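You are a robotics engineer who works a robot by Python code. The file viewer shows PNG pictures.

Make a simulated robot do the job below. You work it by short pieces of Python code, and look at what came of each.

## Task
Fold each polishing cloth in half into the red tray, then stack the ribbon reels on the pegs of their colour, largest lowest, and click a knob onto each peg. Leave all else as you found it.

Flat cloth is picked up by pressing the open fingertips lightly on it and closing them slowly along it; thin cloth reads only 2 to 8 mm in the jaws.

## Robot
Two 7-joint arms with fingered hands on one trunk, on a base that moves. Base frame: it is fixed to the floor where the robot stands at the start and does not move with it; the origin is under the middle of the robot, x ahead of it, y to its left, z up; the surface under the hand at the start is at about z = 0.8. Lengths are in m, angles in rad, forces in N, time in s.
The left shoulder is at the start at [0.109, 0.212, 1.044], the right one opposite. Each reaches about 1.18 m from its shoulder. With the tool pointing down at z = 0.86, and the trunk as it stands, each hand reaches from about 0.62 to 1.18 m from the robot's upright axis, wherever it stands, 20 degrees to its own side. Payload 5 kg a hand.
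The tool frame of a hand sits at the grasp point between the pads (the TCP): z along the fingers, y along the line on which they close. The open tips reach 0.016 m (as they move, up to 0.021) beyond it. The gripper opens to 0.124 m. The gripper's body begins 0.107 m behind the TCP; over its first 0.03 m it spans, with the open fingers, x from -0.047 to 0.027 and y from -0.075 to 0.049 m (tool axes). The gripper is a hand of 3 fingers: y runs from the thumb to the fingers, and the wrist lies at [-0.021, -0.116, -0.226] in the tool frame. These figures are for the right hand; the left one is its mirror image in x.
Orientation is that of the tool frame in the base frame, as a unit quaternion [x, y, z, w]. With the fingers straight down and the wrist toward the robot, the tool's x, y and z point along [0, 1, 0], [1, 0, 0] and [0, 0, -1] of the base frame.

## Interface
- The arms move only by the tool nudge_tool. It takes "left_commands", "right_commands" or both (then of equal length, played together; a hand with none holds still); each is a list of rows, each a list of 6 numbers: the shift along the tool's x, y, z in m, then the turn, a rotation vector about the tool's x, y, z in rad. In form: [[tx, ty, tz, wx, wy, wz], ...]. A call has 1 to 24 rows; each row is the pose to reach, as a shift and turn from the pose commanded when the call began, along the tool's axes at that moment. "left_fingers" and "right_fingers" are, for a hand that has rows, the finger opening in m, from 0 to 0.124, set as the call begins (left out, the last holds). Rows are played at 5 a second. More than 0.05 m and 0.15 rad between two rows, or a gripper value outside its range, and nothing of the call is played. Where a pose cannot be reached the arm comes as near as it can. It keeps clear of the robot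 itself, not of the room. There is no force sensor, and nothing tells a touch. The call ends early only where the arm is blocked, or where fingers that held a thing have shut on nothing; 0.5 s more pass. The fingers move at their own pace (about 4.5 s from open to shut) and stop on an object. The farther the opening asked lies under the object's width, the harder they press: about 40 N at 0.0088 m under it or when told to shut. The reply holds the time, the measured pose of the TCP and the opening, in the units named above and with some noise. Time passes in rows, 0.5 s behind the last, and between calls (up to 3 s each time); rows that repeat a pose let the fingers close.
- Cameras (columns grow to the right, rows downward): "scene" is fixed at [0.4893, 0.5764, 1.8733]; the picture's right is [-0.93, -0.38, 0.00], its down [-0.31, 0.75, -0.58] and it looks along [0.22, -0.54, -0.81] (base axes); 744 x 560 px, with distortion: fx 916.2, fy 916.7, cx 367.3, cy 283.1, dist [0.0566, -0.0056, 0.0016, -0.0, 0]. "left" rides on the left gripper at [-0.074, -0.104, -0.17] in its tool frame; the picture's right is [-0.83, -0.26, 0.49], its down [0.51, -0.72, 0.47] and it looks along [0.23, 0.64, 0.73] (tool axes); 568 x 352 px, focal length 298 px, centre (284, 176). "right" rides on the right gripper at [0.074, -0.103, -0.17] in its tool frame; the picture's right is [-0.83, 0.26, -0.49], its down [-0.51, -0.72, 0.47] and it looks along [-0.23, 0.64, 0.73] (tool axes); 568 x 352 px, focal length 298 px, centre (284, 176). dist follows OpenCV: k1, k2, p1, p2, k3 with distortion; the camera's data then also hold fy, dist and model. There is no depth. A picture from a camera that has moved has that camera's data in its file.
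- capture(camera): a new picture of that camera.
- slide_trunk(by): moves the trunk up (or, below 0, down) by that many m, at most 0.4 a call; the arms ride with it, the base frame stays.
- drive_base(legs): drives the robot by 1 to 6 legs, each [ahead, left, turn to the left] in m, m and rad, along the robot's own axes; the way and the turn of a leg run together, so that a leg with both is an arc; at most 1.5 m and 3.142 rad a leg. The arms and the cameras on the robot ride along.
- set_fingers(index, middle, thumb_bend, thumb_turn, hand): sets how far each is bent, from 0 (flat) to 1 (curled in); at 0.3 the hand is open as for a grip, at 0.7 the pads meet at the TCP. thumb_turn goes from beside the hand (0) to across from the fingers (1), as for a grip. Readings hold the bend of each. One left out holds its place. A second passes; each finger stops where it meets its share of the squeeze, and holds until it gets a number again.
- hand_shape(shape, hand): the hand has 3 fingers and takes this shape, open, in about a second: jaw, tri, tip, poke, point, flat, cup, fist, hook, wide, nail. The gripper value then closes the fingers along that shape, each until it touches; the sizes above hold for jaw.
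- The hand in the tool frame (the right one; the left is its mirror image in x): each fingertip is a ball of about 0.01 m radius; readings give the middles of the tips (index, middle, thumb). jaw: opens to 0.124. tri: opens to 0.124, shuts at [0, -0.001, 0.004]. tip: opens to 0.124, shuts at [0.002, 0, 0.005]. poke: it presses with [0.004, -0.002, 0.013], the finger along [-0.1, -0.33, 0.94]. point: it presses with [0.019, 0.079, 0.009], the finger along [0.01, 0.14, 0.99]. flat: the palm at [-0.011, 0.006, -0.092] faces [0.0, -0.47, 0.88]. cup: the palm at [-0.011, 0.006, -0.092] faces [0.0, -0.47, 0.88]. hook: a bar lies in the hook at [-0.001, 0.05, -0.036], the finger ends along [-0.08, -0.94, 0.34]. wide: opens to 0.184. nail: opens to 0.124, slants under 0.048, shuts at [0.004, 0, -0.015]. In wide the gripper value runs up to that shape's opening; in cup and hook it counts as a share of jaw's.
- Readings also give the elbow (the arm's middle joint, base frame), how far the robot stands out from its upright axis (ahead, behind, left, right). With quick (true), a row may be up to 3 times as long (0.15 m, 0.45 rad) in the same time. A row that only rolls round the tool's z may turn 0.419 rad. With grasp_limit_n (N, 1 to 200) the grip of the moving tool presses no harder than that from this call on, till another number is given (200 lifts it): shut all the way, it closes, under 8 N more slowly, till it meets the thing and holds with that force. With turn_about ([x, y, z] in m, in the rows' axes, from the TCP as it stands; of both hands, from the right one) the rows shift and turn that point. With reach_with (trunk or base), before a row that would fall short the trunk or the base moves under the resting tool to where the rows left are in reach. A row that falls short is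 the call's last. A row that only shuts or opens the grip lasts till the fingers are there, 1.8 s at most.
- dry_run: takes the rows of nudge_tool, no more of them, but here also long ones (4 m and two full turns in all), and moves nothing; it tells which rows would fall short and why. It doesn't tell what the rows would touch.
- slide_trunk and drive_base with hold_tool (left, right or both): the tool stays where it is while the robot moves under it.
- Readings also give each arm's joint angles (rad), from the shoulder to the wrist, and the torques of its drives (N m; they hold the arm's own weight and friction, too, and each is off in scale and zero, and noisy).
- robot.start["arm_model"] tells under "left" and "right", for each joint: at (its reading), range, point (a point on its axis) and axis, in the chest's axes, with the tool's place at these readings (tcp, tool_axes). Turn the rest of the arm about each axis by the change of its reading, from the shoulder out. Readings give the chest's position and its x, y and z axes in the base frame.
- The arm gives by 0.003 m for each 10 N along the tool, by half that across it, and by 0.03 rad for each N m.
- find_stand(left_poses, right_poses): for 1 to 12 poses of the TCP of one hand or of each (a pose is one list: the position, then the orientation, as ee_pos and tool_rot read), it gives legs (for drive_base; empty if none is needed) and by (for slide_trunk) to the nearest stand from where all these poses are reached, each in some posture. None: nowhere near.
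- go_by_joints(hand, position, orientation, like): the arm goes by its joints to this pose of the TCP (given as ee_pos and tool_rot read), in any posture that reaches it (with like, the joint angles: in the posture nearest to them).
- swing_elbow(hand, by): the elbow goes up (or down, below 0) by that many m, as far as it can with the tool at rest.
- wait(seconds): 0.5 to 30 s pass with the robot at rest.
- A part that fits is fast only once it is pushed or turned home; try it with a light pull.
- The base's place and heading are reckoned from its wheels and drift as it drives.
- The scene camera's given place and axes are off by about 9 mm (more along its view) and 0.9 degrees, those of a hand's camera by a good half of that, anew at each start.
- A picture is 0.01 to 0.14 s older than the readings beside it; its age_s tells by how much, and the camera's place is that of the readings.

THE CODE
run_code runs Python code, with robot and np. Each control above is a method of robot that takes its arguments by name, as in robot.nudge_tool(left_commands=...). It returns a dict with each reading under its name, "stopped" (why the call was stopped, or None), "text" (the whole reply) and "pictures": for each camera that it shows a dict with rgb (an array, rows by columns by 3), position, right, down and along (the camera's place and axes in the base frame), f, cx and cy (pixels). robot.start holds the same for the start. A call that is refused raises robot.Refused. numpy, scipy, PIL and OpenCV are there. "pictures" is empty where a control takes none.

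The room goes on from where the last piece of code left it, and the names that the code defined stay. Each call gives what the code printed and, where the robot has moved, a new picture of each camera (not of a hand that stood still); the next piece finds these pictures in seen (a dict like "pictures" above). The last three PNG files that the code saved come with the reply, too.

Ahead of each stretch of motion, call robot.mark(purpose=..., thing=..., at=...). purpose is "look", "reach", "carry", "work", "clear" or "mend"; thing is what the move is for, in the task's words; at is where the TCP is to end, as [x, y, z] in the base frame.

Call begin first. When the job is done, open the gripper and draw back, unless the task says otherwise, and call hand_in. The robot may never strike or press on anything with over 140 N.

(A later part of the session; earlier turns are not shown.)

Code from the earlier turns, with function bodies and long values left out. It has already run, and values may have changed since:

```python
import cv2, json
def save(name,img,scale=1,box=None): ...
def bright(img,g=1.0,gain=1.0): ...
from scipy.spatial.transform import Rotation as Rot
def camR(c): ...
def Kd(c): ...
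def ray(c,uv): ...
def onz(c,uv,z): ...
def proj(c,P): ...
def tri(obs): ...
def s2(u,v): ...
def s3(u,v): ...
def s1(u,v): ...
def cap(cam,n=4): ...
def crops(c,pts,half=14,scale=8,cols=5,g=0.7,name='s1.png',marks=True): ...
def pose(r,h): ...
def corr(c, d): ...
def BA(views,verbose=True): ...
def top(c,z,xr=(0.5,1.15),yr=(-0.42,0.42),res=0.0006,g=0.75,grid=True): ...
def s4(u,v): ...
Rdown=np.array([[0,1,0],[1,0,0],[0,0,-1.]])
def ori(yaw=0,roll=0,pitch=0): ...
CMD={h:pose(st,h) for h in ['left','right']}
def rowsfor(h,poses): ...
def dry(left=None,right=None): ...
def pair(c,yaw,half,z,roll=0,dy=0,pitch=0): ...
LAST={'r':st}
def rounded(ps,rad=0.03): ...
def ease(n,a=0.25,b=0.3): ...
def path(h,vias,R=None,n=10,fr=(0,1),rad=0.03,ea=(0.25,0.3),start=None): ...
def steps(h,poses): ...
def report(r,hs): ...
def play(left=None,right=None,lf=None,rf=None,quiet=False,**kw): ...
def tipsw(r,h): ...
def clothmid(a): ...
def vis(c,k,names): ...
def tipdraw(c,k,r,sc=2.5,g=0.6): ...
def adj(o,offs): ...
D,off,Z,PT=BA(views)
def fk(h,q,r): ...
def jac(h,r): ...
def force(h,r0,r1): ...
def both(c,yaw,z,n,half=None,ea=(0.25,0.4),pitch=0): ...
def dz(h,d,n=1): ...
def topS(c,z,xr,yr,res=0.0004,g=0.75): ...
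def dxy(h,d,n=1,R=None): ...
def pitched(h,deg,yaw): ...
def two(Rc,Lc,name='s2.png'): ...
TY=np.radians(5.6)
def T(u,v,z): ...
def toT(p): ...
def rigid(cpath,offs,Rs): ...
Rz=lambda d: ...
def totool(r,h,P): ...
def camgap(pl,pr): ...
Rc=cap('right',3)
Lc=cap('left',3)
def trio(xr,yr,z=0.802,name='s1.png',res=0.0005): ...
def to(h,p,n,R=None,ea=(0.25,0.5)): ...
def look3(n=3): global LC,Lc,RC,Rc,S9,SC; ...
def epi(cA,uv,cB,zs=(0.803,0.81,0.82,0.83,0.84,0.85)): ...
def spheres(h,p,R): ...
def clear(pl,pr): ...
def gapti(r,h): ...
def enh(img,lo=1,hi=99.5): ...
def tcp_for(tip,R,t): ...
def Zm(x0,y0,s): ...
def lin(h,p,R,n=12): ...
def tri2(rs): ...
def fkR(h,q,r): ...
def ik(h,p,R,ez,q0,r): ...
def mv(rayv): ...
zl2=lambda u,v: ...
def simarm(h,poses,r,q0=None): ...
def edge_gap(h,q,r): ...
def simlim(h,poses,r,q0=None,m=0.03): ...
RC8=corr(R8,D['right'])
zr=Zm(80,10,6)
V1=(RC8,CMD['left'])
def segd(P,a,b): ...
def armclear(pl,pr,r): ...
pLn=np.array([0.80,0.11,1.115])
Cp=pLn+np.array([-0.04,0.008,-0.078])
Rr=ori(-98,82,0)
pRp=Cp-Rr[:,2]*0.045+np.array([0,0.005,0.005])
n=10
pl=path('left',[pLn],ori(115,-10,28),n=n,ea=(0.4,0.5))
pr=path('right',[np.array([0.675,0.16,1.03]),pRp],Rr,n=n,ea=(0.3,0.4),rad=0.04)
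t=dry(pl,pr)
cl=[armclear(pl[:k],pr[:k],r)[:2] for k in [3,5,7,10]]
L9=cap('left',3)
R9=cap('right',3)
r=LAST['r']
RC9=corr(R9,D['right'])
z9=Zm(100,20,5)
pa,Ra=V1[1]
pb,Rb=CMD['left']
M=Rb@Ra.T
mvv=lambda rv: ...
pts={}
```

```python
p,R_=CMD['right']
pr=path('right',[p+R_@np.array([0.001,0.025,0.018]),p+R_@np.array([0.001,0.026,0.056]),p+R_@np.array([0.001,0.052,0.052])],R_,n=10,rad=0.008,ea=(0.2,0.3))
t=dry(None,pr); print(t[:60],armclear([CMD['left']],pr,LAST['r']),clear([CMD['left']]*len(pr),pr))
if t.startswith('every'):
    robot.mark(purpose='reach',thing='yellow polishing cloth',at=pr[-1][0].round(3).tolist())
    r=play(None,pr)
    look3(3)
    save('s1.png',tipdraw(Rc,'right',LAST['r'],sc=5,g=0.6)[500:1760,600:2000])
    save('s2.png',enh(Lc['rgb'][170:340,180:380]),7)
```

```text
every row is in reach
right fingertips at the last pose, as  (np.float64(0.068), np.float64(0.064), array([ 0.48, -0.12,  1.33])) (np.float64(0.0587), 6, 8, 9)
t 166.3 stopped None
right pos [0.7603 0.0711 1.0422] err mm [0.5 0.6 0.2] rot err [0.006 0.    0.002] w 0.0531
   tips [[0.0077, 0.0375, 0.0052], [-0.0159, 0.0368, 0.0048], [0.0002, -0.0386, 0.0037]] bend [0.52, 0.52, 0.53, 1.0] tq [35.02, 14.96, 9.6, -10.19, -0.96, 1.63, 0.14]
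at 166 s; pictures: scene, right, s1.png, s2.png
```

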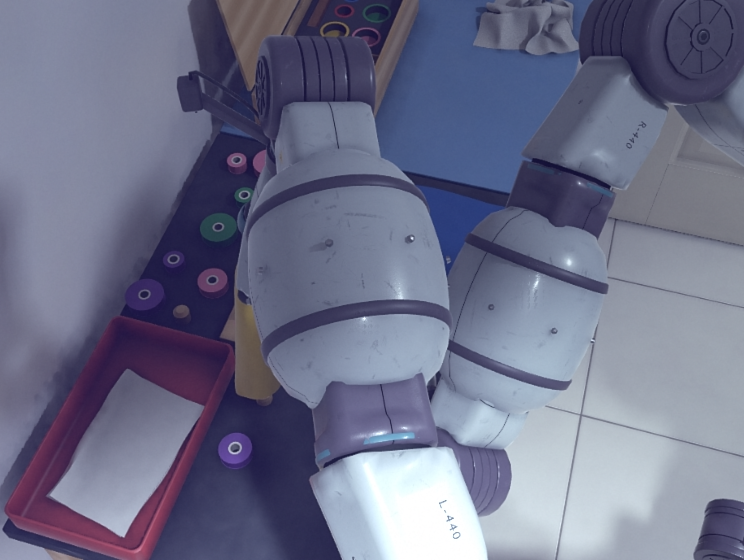

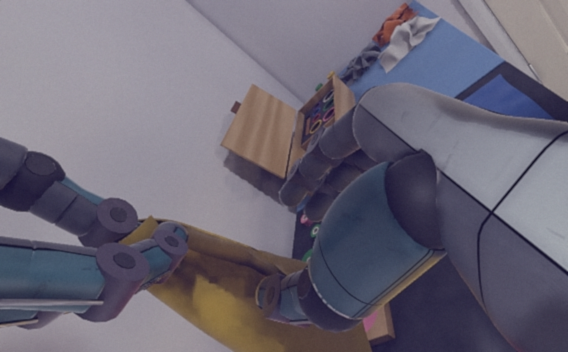

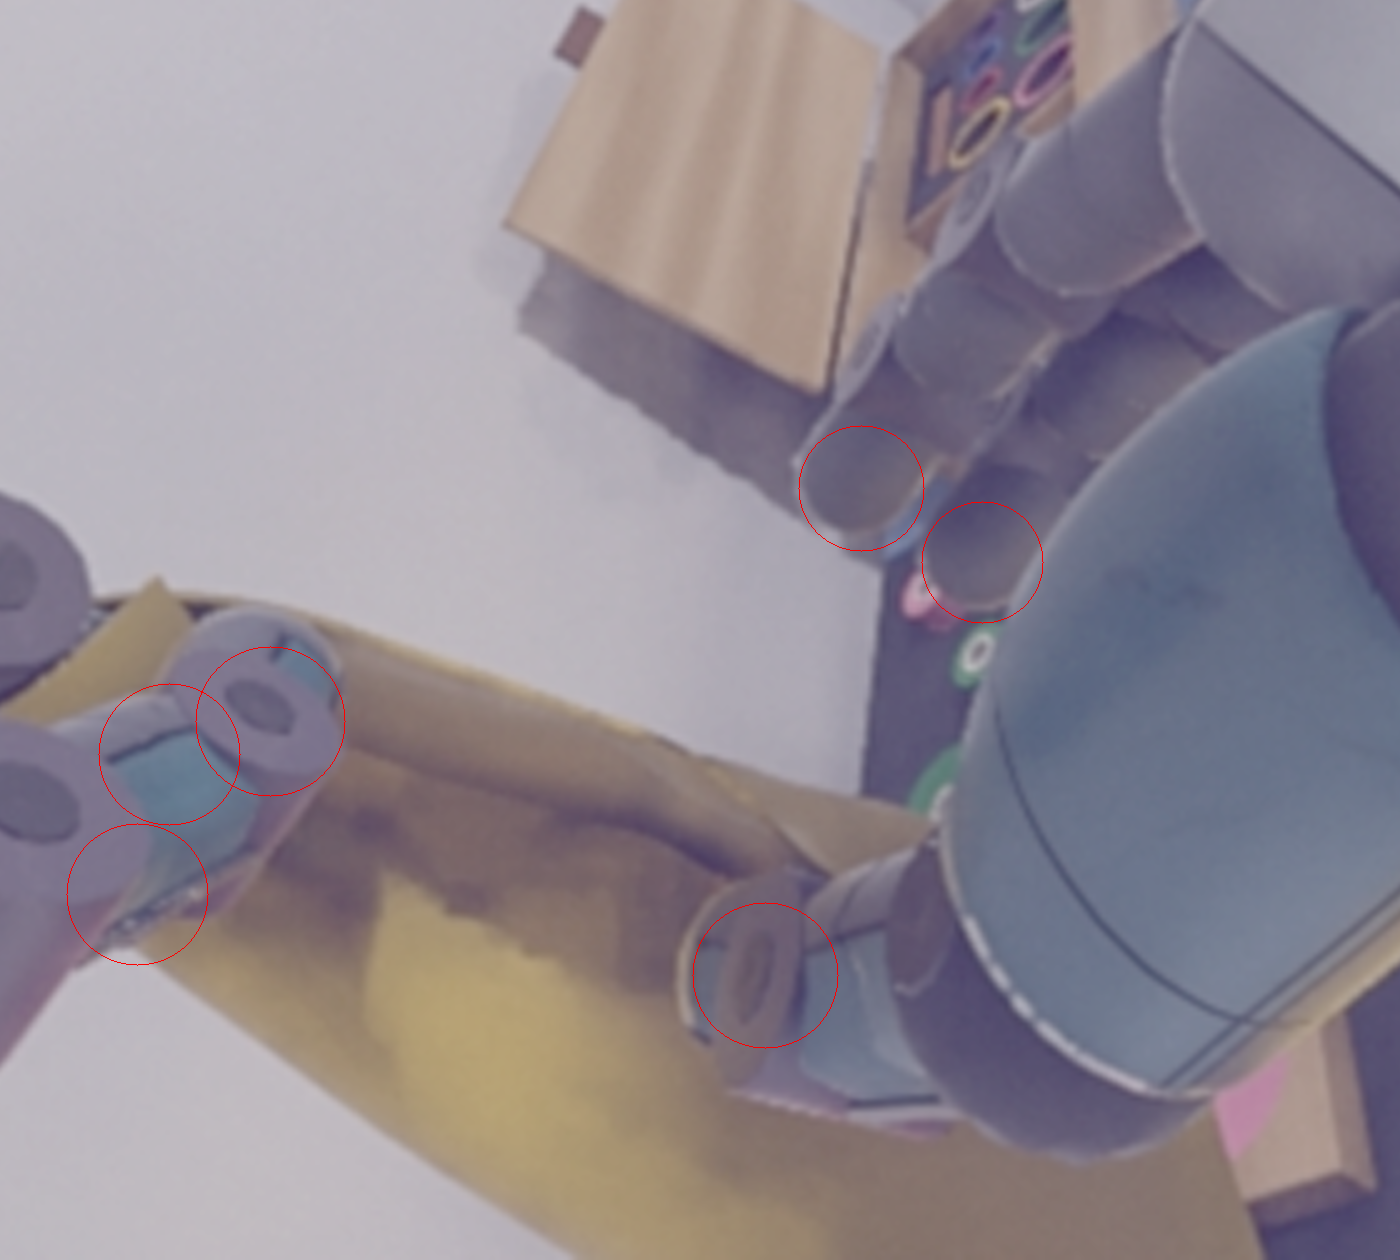

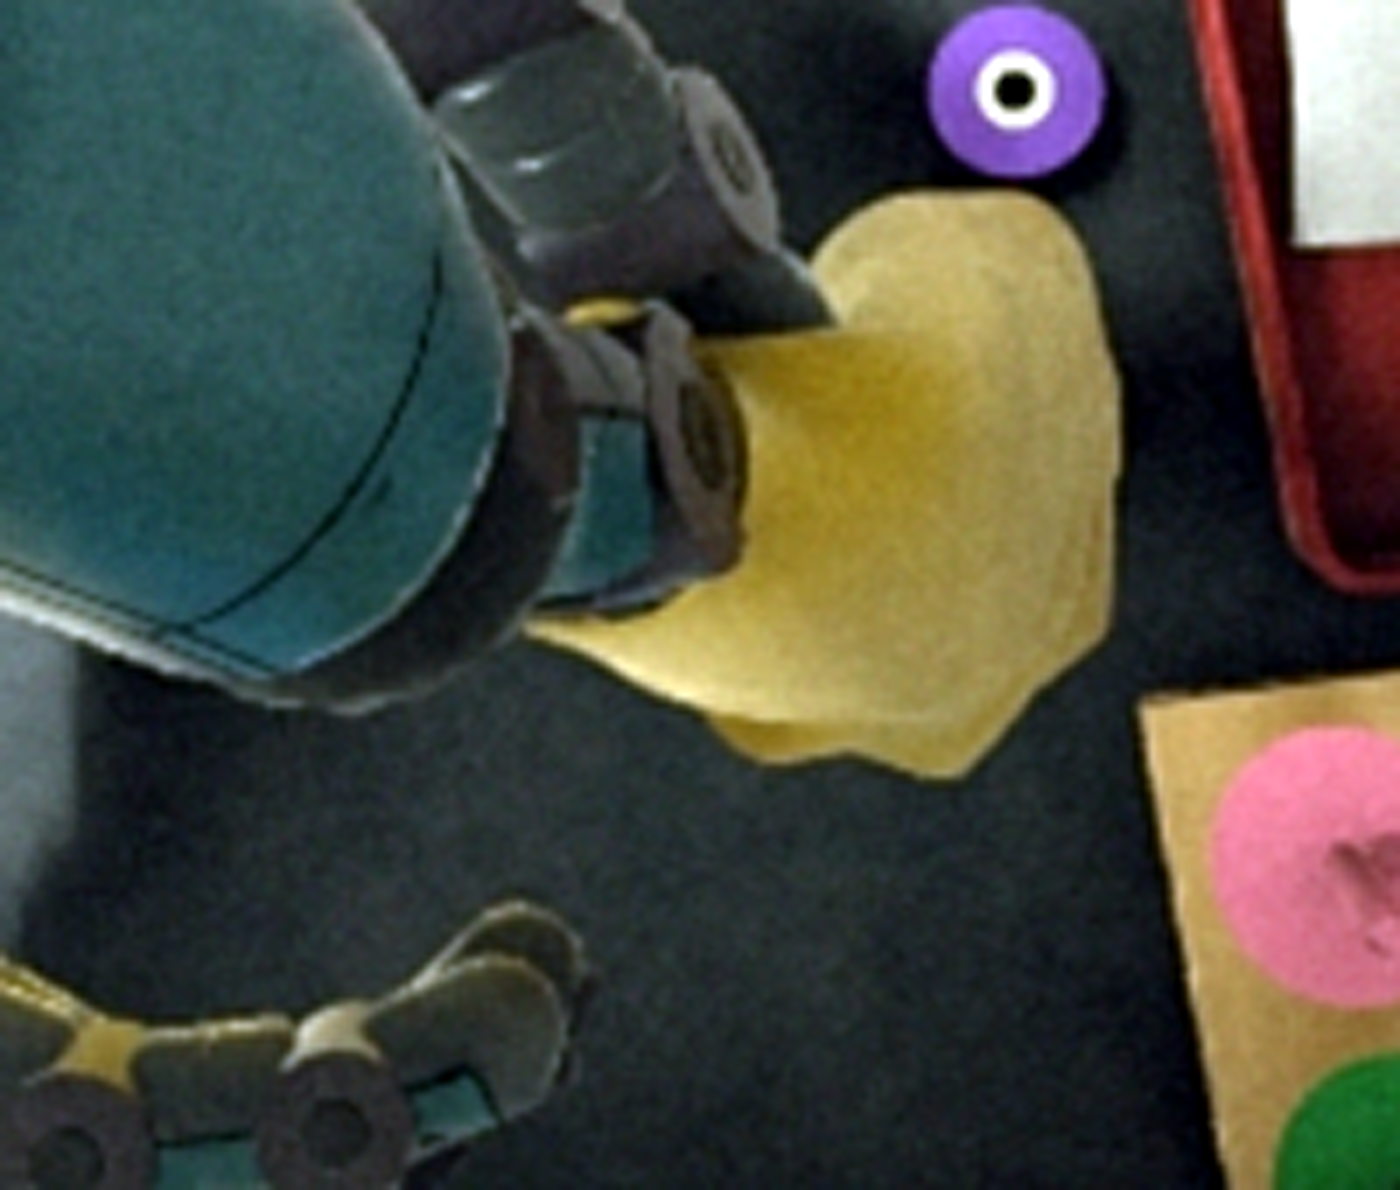

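```python
R10=cap('right',12); RC10=corr(R10,D['right']); r=LAST['r']
im=cv2.resize(enh(R10['rgb'][220:335,170:330],0.5,97),None,fx=10,fy=10,interpolation=cv2.INTER_CUBIC)
im=bright(im,0.7)
im2=im.copy()
for k,p in pts.items():
    uv=(proj(RC10,p)-[170,220]+0.5)*10; cv2.circle(im2,tuple(uv.astype(int)),5,(255,0,0),-1); cv2.putText(im2,k,tuple(uv.astype(int)),0,0.8,(255,0,0),2)
    print(k,totool(r,'right',p).round(4))
save('s1.png',im); save('s2.png',im2)
```

```text
corner [-0.0056 -0.0458 -0.0125]
re1 [-0.0163 -0.0245 -0.0024]
re2 [-0.0365 -0.0076  0.028 ]
crease [-0.0481  0.0075  0.0293]
fe1 [ 0.0045 -0.0421 -0.0027]
fe2 [ 0.0233 -0.0327 -0.0025]
heldtip [ 0.09   -0.0242  0.0135]
at 166 s; pictures: s1.png, s2.png
```

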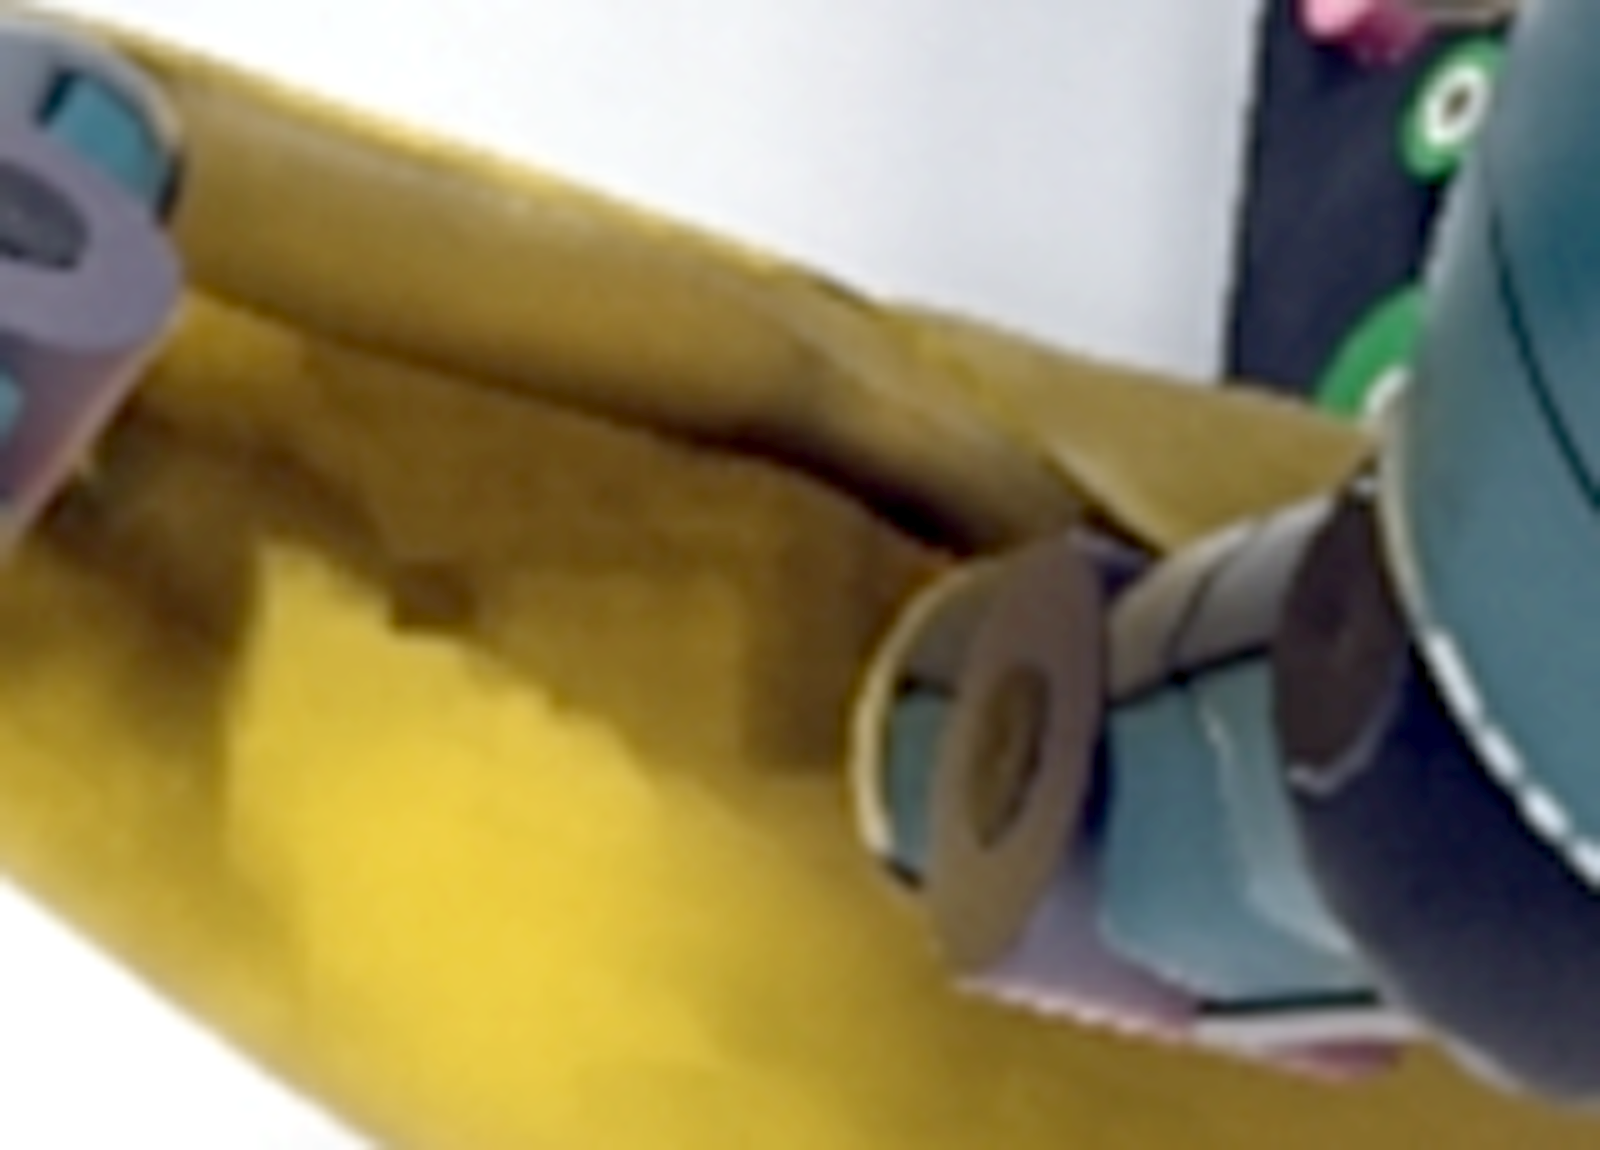

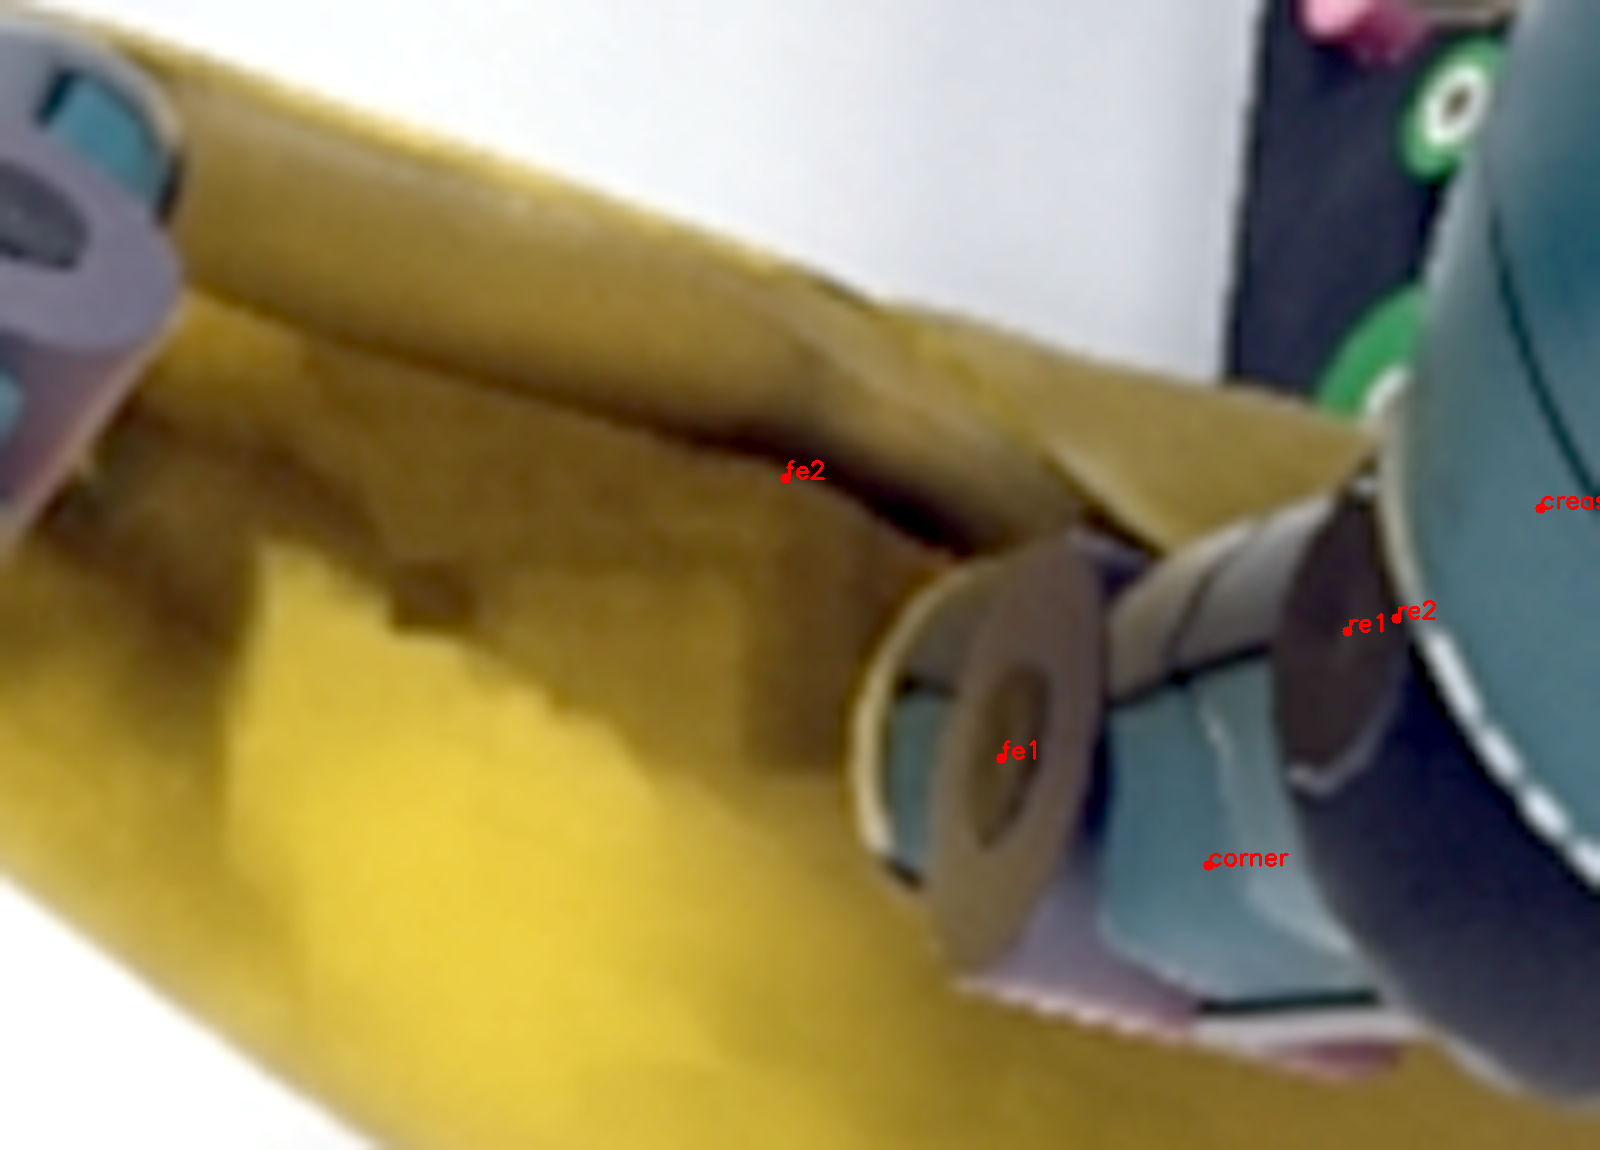

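```python
z10=Zm(170,220,10)
for uv in [(1220,590),(1050,460),(1370,450)]:
    o,v=ray(RC10,z10(*uv)); print(uv,[totool(r,'right',o+v*t).round(3).tolist() for t in [0.17,0.18,0.19,0.20,0.21]])
ap=pb+Rb@np.array([-0.004,0,0.004]); print(np.linalg.norm(pts['corner']-ap),np.linalg.norm(pts['corner']-pts['heldtip']),np.linalg.norm(pts['corner']-pts['crease']))
o,v=ray(RC10,z10(1220,590))
for t in [0.17,0.18,0.19,0.20,0.21]:
    P=o+v*t; print(t,np.linalg.norm(P-pts['heldtip']).round(4),np.linalg.norm(P-pts['crease']).round(4))
```

```text
(1220, 590) [[0.006, -0.039, -0.03], [0.002, -0.035, -0.022], [-0.002, -0.031, -0.013], [-0.006, -0.027, -0.005], [-0.01, -0.023, 0.003]]
(1050, 460) [[0.017, -0.035, -0.027], [0.014, -0.031, -0.018], [0.01, -0.027, -0.01], [0.007, -0.023, -0.001], [0.003, -0.019, 0.007]]
(1370, 450) [[0.003, -0.03, -0.036], [-0.001, -0.026, -0.028], [-0.006, -0.022, -0.02], [-0.01, -0.017, -0.012], [-0.014, -0.013, -0.004]]
0.0900708407962852 0.10144492196931319 0.07998298764421423
0.17 0.0953 0.0928
0.18 0.0949 0.0833
0.19 0.0956 0.0739
0.2 0.0973 0.0647
0.21 0.1 0.0558
at 166 s; pictures: none, as the robot has not moved
```

```python
p,R_=CMD['right']
pr=[(p+R_@np.array([-0.001*min(1,k/4),-0.0026*min(k,8),0]),R_) for k in range(1,11)]
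robot.mark(purpose='reach',thing='yellow polishing cloth',at=pr[-1][0].round(3).tolist())
r=play(None,pr,rf=0.0); print(gapti(r,'right'))
look3(5)
save('s1.png',bright(cv2.resize(enh(Rc['rgb'][170:335,130:340],0.5,97),None,fx=7,fy=7,interpolation=cv2.INTER_CUBIC),0.7))
save('s2.png',enh(Lc['rgb'][170:340,180:380]),7)
```

```text
t 168.9 stopped None
right pos [0.7635 0.0915 1.0412] err mm [1.  0.4 0.2] rot err [0.006 0.    0.002] w 0.0
   tips [[0.0079, 0.0074, 0.0053], [-0.0163, 0.0032, 0.0055], [-0.0003, -0.0098, 0.0052]] bend [0.67, 0.71, 0.7, 1.0] tq [36.57, 16.51, 9.83, -9.74, -1.06, 1.56, 0.15]
(np.float64(0.0191), np.float64(0.0206))
at 169 s; pictures: scene, right, s1.png, s2.png
```

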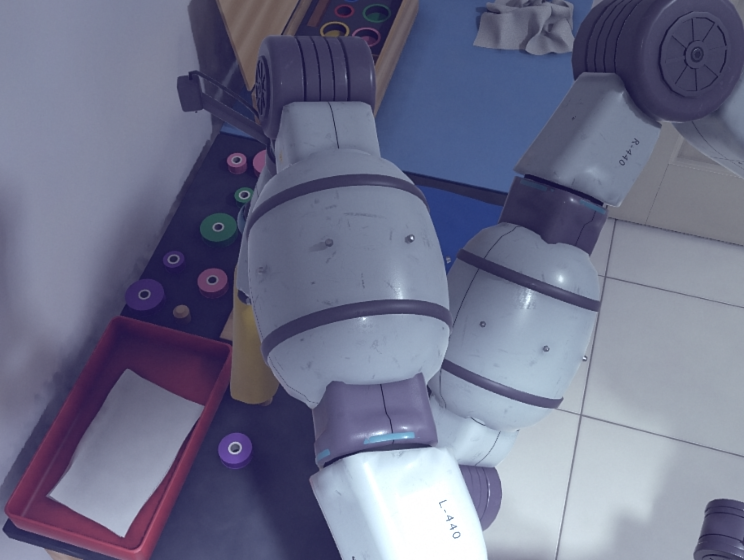

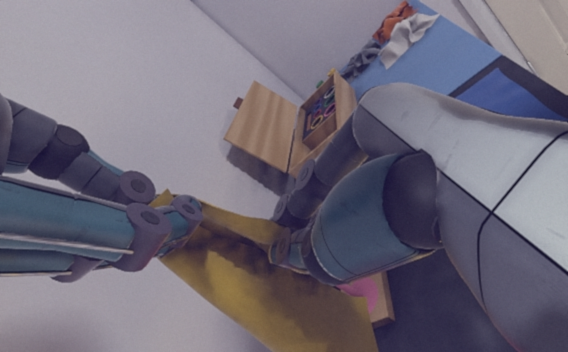

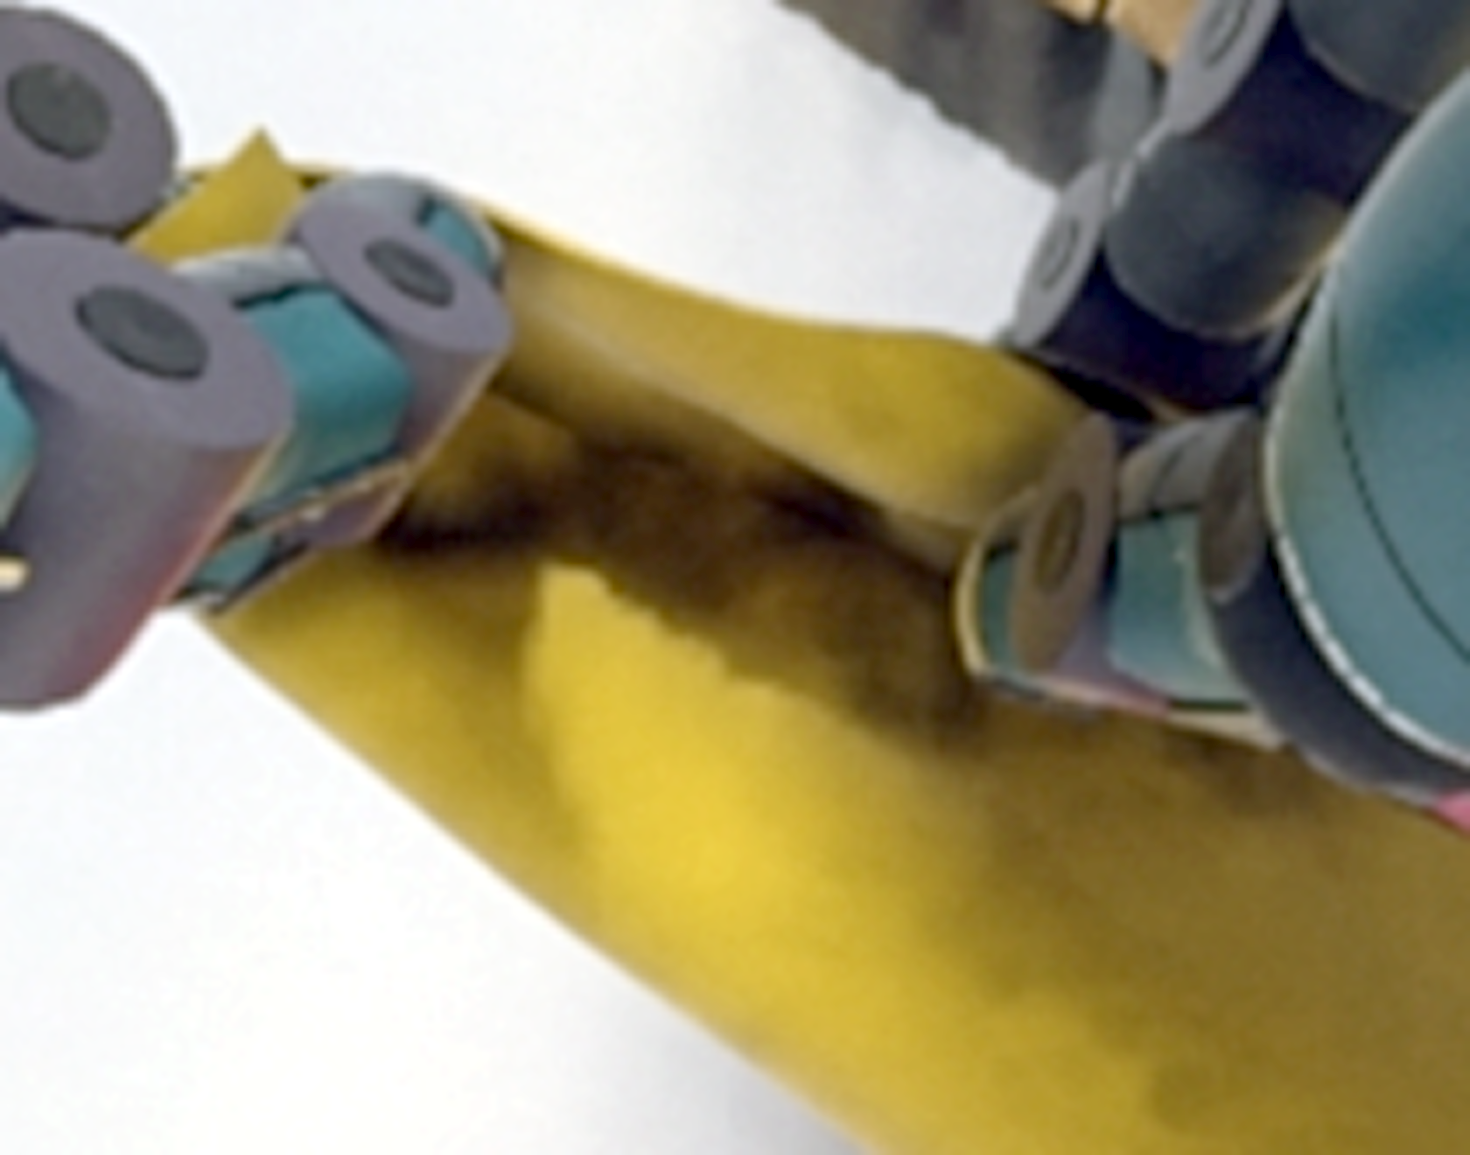

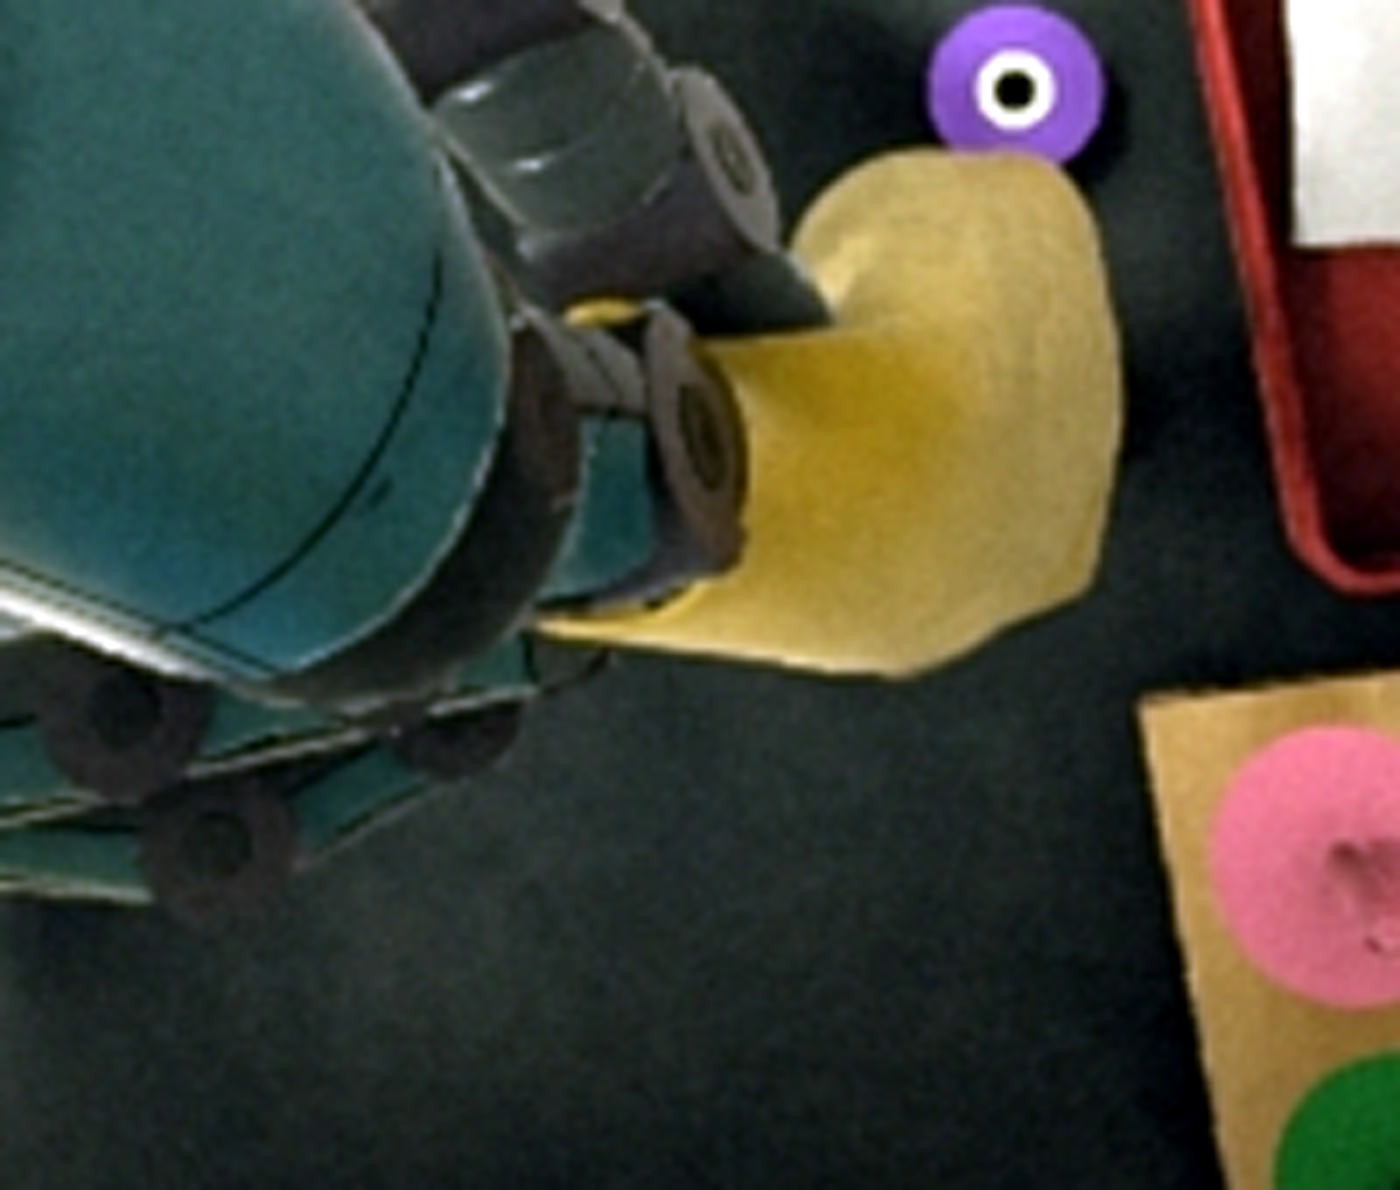

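```python
def eul(R_):
    y,pi_,ro=None,None,None
    a=Rot.from_matrix(R_@Rdown.T).as_euler('ZXY',degrees=True); return a
print(eul(CMD['left'][1]),eul(CMD['right'][1]))
def sm(x): x=np.clip(x,0,1); return x*x*(3-2*x)
n=22; u=ease(n,0.12,0.15)
(PL,RL),(PR,RR)=pair((0.80,0.185),5.6,0.063,1.115,roll=13,dy=4)
eL0,eR0=eul(CMD['left'][1]),eul(CMD['right'][1]); eL1,eR1=eul(RL),eul(RR)
pl=[];pr=[]
for k in u:
    a=np.clip(k/0.85,0,1); eL=eL0+(eL1-eL0)*a
    yR=eR0[0]+(eR1[0]-eR0[0])*np.clip(k/0.72,0,1); rR=eR0[1]+(eR1[1]-eR0[1])*np.clip((k-0.35)/0.65,0,1)
    pLk=CMD['left'][0]+(PL-CMD['left'][0])*k
    rel0=CMD['right'][0]-CMD['left'][0]; rel1=PR-PL
    rel=np.array([rel0[0]+(rel1[0]-rel0[0])*k,rel0[1]+(rel1[1]-rel0[1])*k**0.9,rel0[2]*(1-sm((k-0.3)/0.7))])
    pl.append((pLk,ori(*eL))); pr.append((pLk+rel,ori(yR,rR,0)))
print(steps('left',pl),steps('right',pr),clear(pl,pr)); print(dry(pl,pr)[:200])
print([round(float(np.linalg.norm(a[0]-b[0])),3) for a,b in zip(pl,pr)])
r=LAST['r']; QL=simlim('left',pl,r); QR=simlim('right',pr,r)
for k in range(0,n,2):
    A=fk('left',QL[k],r)[1]; B=fk('right',QR[k],r)[1]
    c1=min(segd(c,A[3],A[5])-rad-0.085 for c,rad in spheres('right',*pr[k])[:4]); c2=min(segd(B[3]+s*(B[5]-B[3]),A[3],A[5]) for s in np.linspace(0,0.8,9))-0.17
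    print(k,round(c1,3),round(c2,3),clear([pl[k]],[pr[k]])[0],A[3].round(2),B[3].round(2),edge_gap('right',QR[k],r))
```

```text
[115. -10.  28.] [-98.  82.  -0.]
(np.float64(0.007100329734059032), 0.11826637739558567) (np.float64(0.008661237217973043), 0.16476555283501945) (np.float64(0.0361), 21, 0, 0)
every row is in reach
left fingertips at the last pose, as now bent (base frame): [[0.801, 0.239, 1.111], [0.793, 0.264, 1.107], [0.789, 0.25, 1.111]]
right fingertips at the last pose, as now bent (b
[0.085, 0.086, 0.087, 0.088, 0.09, 0.092, 0.095, 0.097, 0.097, 0.097, 0.097, 0.097, 0.098, 0.099, 0.101, 0.104, 0.108, 0.113, 0.118, 0.122, 0.125, 0.126]
0 0.062 0.061 0.0617 [0.49 0.43 1.24] [ 0.49 -0.12  1.32] 0.305
2 0.078 0.093 0.0675 [0.48 0.44 1.24] [ 0.49 -0.16  1.33] 0.309
4 0.107 0.136 0.0748 [0.47 0.45 1.24] [ 0.49 -0.22  1.33] 0.31
6 0.137 0.177 0.0777 [0.46 0.47 1.23] [ 0.49 -0.29  1.33] 0.309
8 0.14 0.199 0.0778 [0.45 0.49 1.23] [ 0.47 -0.37  1.32] 0.327
10 0.119 0.209 0.0737 [0.44 0.51 1.22] [ 0.45 -0.43  1.3 ] 0.366
12 0.113 0.219 0.068 [0.42 0.54 1.21] [ 0.44 -0.45  1.3 ] 0.408
14 0.122 0.235 0.0642 [0.41 0.56 1.19] [ 0.47 -0.45  1.26] 0.442
16 0.117 0.231 0.067 [0.39 0.58 1.17] [ 0.47 -0.41  1.29] 0.483
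18 0.097 0.212 0.0564 [0.38 0.59 1.16] [ 0.47 -0.37  1.32] 0.515
20 0.08 0.193 0.0393 [0.38 0.59 1.16] [ 0.47 -0.35  1.33] 0.528
at 170 s; pictures: scene
```

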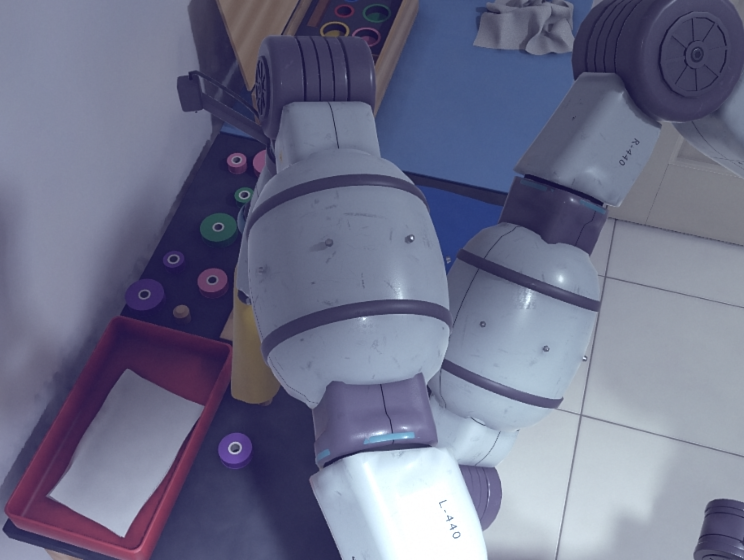

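```python
n=24; u=ease(n,0.1,0.12); pl=[];pr=[]
for k in u:
    a=np.clip(k/0.85,0,1); eL=eL0+(eL1-eL0)*a
    yR=eR0[0]+(eR1[0]-eR0[0])*np.clip(k/0.78,0,1); rR=eR0[1]+(eR1[1]-eR0[1])*np.clip((k-0.32)/0.68,0,1)
    pLk=CMD['left'][0]+(PL-CMD['left'][0])*k
    rel=np.array([rel0[0]+(rel1[0]-rel0[0])*k,rel0[1]+(rel1[1]-rel0[1])*k**0.9,rel0[2]*(1-sm((k-0.3)/0.7))])
    pl.append((pLk,ori(*eL))); pr.append((pLk+rel,ori(yR,rR,0)))
t=dry(pl,pr); print(steps('left',pl),steps('right',pr),clear(pl,pr),t[:40])
if t.startswith('every') and steps('right',pr)[1]<0.15:
    robot.mark(purpose='mend',thing='yellow polishing cloth',at=PL.round(3).tolist())
    r=play(pl,pr); print(r['left_elbow'],r['right_elbow'],gapti(r,'left'),gapti(r,'right'))
    look3(3); two(Rc,Lc)
```

```text
(np.float64(0.0063327346694157455), 0.10549336053218247) (np.float64(0.007726624628886822), 0.13729478341289575) (np.float64(0.0361), 23, 0, 0) every row is in reach
left fingertips at
t 175.3 stopped None
left pos [0.7943 0.2485 1.1147] err mm [ 0.4  0.8 -0.3] rot err [-0.001 -0.004 -0.002] w 0.0
   tips [[-0.009, 0.007, 0.0055], [0.0183, 0.0006, 0.0045], [0.0018, -0.0055, 0.003]] bend [0.7, 0.72, 0.7, 1.0] tq [36.08, -5.8, 19.96, -2.15, -0.62, 1.07, -0.1]
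right pos [0.8064 0.1228 1.1147] err mm [ 0.3  0.5 -0.3] rot err [-0.001 -0.001  0.001] w 0.0
   tips [[0.0099, 0.0055, 0.0063], [-0.0146, 0.0015, 0.0053], [-0.0003, -0.0047, 0.0029]] bend [0.68, 0.71, 0.7, 1.0] tq [42.78, 3.6, 18.73, -7.5, -0.76, -1.13, 0.32]
[0.381, 0.5931, 1.146] [0.5172, -0.3601, 1.246] (np.float64(0.0167), np.float64(0.0177)) (np.float64(0.0148), np.float64(0.0158))
at 175 s; pictures: scene, right, left, s2.png
```

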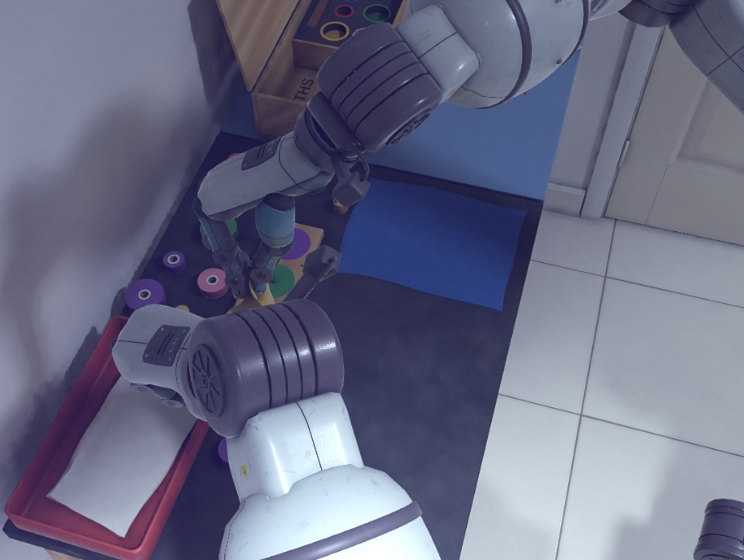

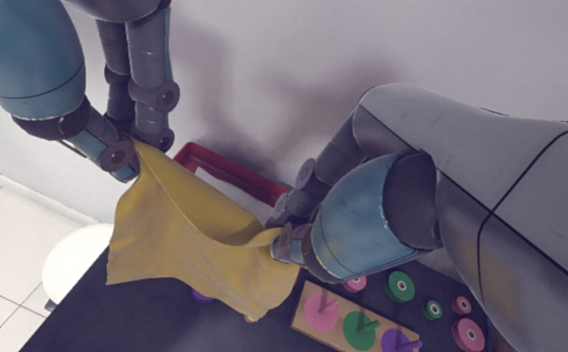

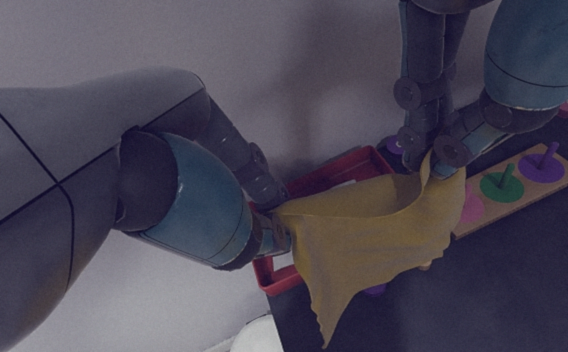

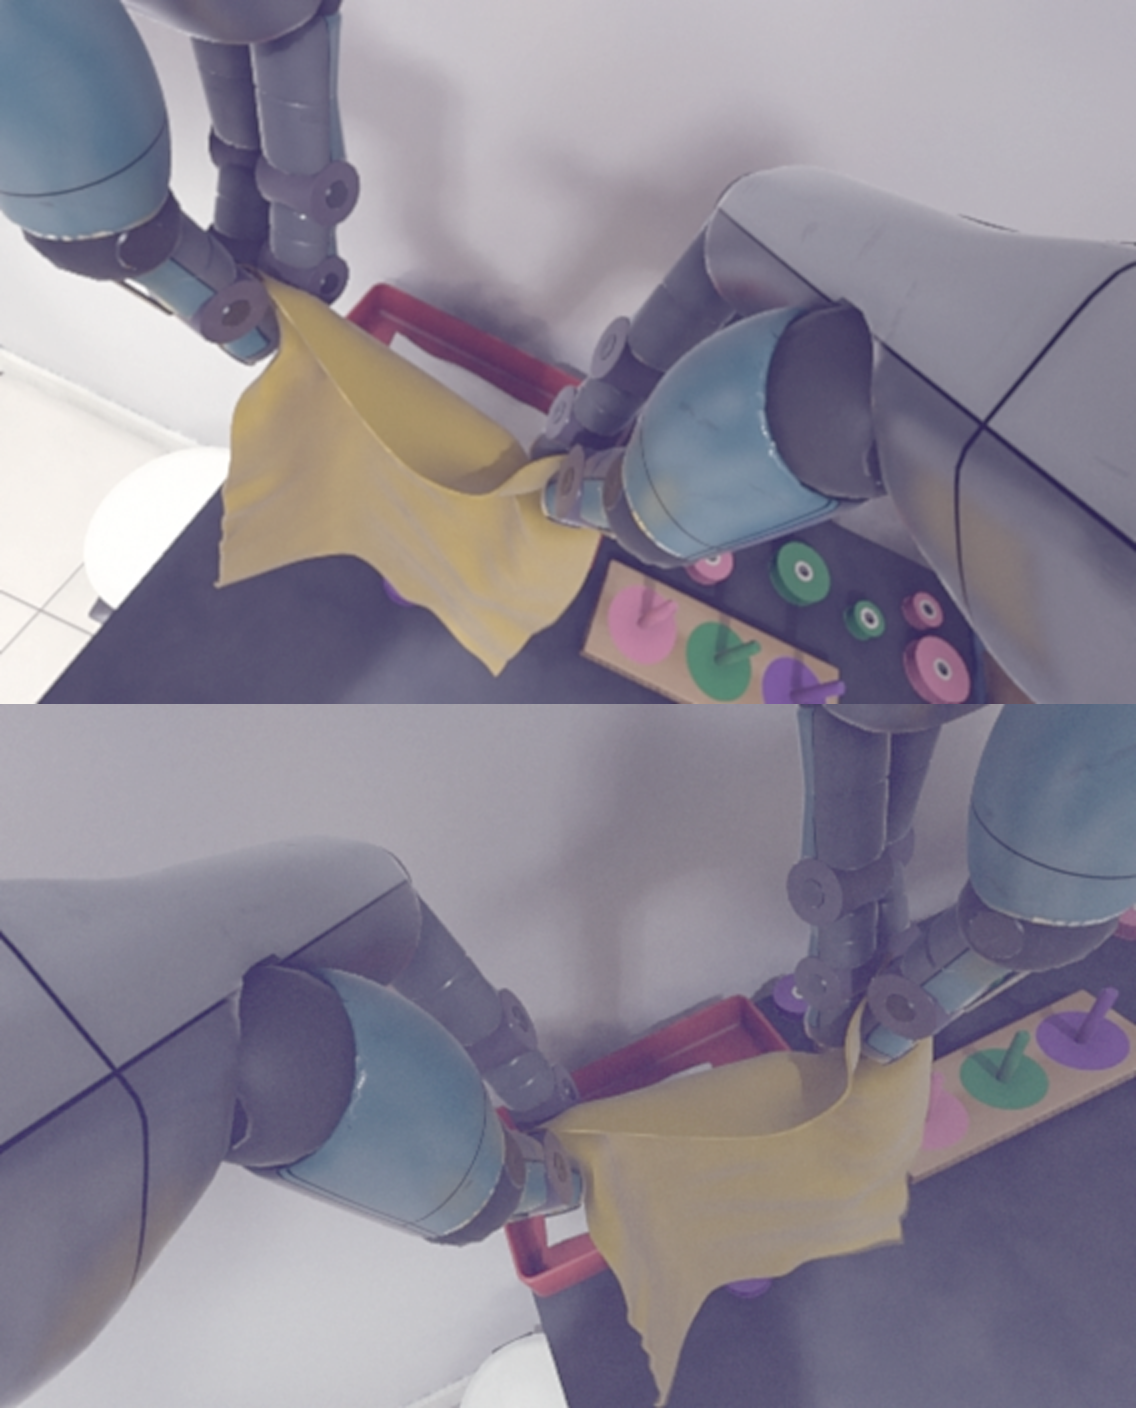

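```python
def pairT(u,v,z,half,roll,dy,pitch): return pair(T(u,v,0)[:2],np.degrees(TY),half,z,roll,dy,pitch)
def pairpath(keys,n,ea=(0.25,0.3),rad=0.03):
    # keys: rows of (u,v,z,half,roll,dy,pitch); the first is the start
    K=np.array(keys,float); pl_=rounded([k[:3] for k in K],rad); s=np.r_[0,np.cumsum(np.linalg.norm(np.diff(pl_,axis=0),axis=1))]
    sk=np.r_[0,np.cumsum(np.linalg.norm(np.diff(K[:,:3],axis=0),axis=1))]; sk/=sk[-1]
    L_=[];R__=[]
    for k in ease(n,*ea):
        c=[np.interp(k*s[-1],s,pl_[:,j]) for j in range(3)]; o=[np.interp(k,sk,K[:,j]) for j in range(3,7)]
        a,b=pairT(*c,*o); L_.append(a);R__.append(b)
    return L_,R__
u0,v0=toT(np.array([0.80,0.185])); print(u0,v0)
KEY=[-0.045,0.012,1.095,0.0715,7,6,-12]
pl,pr=pairpath([[u0,v0,1.115,0.063,13,4,0],KEY],9,ea=(0.4,0.5))
t=dry(pl,pr); print(steps('left',pl),steps('right',pr),clear(pl,pr),t[:40])
if t.startswith('every') and clear(pl,pr)[0]>0.02:
    robot.mark(purpose='carry',thing='yellow polishing cloth',at=pl[-1][0].round(3).tolist())
    r=play(pl,pr)
```

```text
-0.16525683529076726 -0.00992110828890667
(np.float64(0.02387422179263769), 0.043978727548875635) (np.float64(0.02330385278691783), 0.04397872754887564) (np.float64(0.0226), 8, 0, 0) every row is in reach
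left fingertips at
t 179.4 stopped None
left pos [0.9101 0.2902 1.0951] err mm [-0.5  0.5  0.1] rot err [-0.004 -0.006 -0.002] w 0.0
   tips [[-0.009, 0.007, 0.0055], [0.0183, 0.0006, 0.0045], [0.0018, -0.0055, 0.003]] bend [0.7, 0.72, 0.7, 1.0] tq [40.85, -4.27, 21.08, -1.81, -0.9, 1.23, -0.02]
right pos [0.9247 0.1482 1.0948] err mm [ 0.2  0.8 -0.2] rot err [-0.001  0.003  0.004] w 0.0
   tips [[0.0099, 0.0055, 0.0063], [-0.0149, 0.0031, 0.0051], [-0.0003, -0.0047, 0.0029]] bend [0.68, 0.71, 0.7, 1.0] tq [46.68, 6.45, 17.45, -7.09, -1.15, -0.91, 0.3]
at 179 s; pictures: scene, right, left
```

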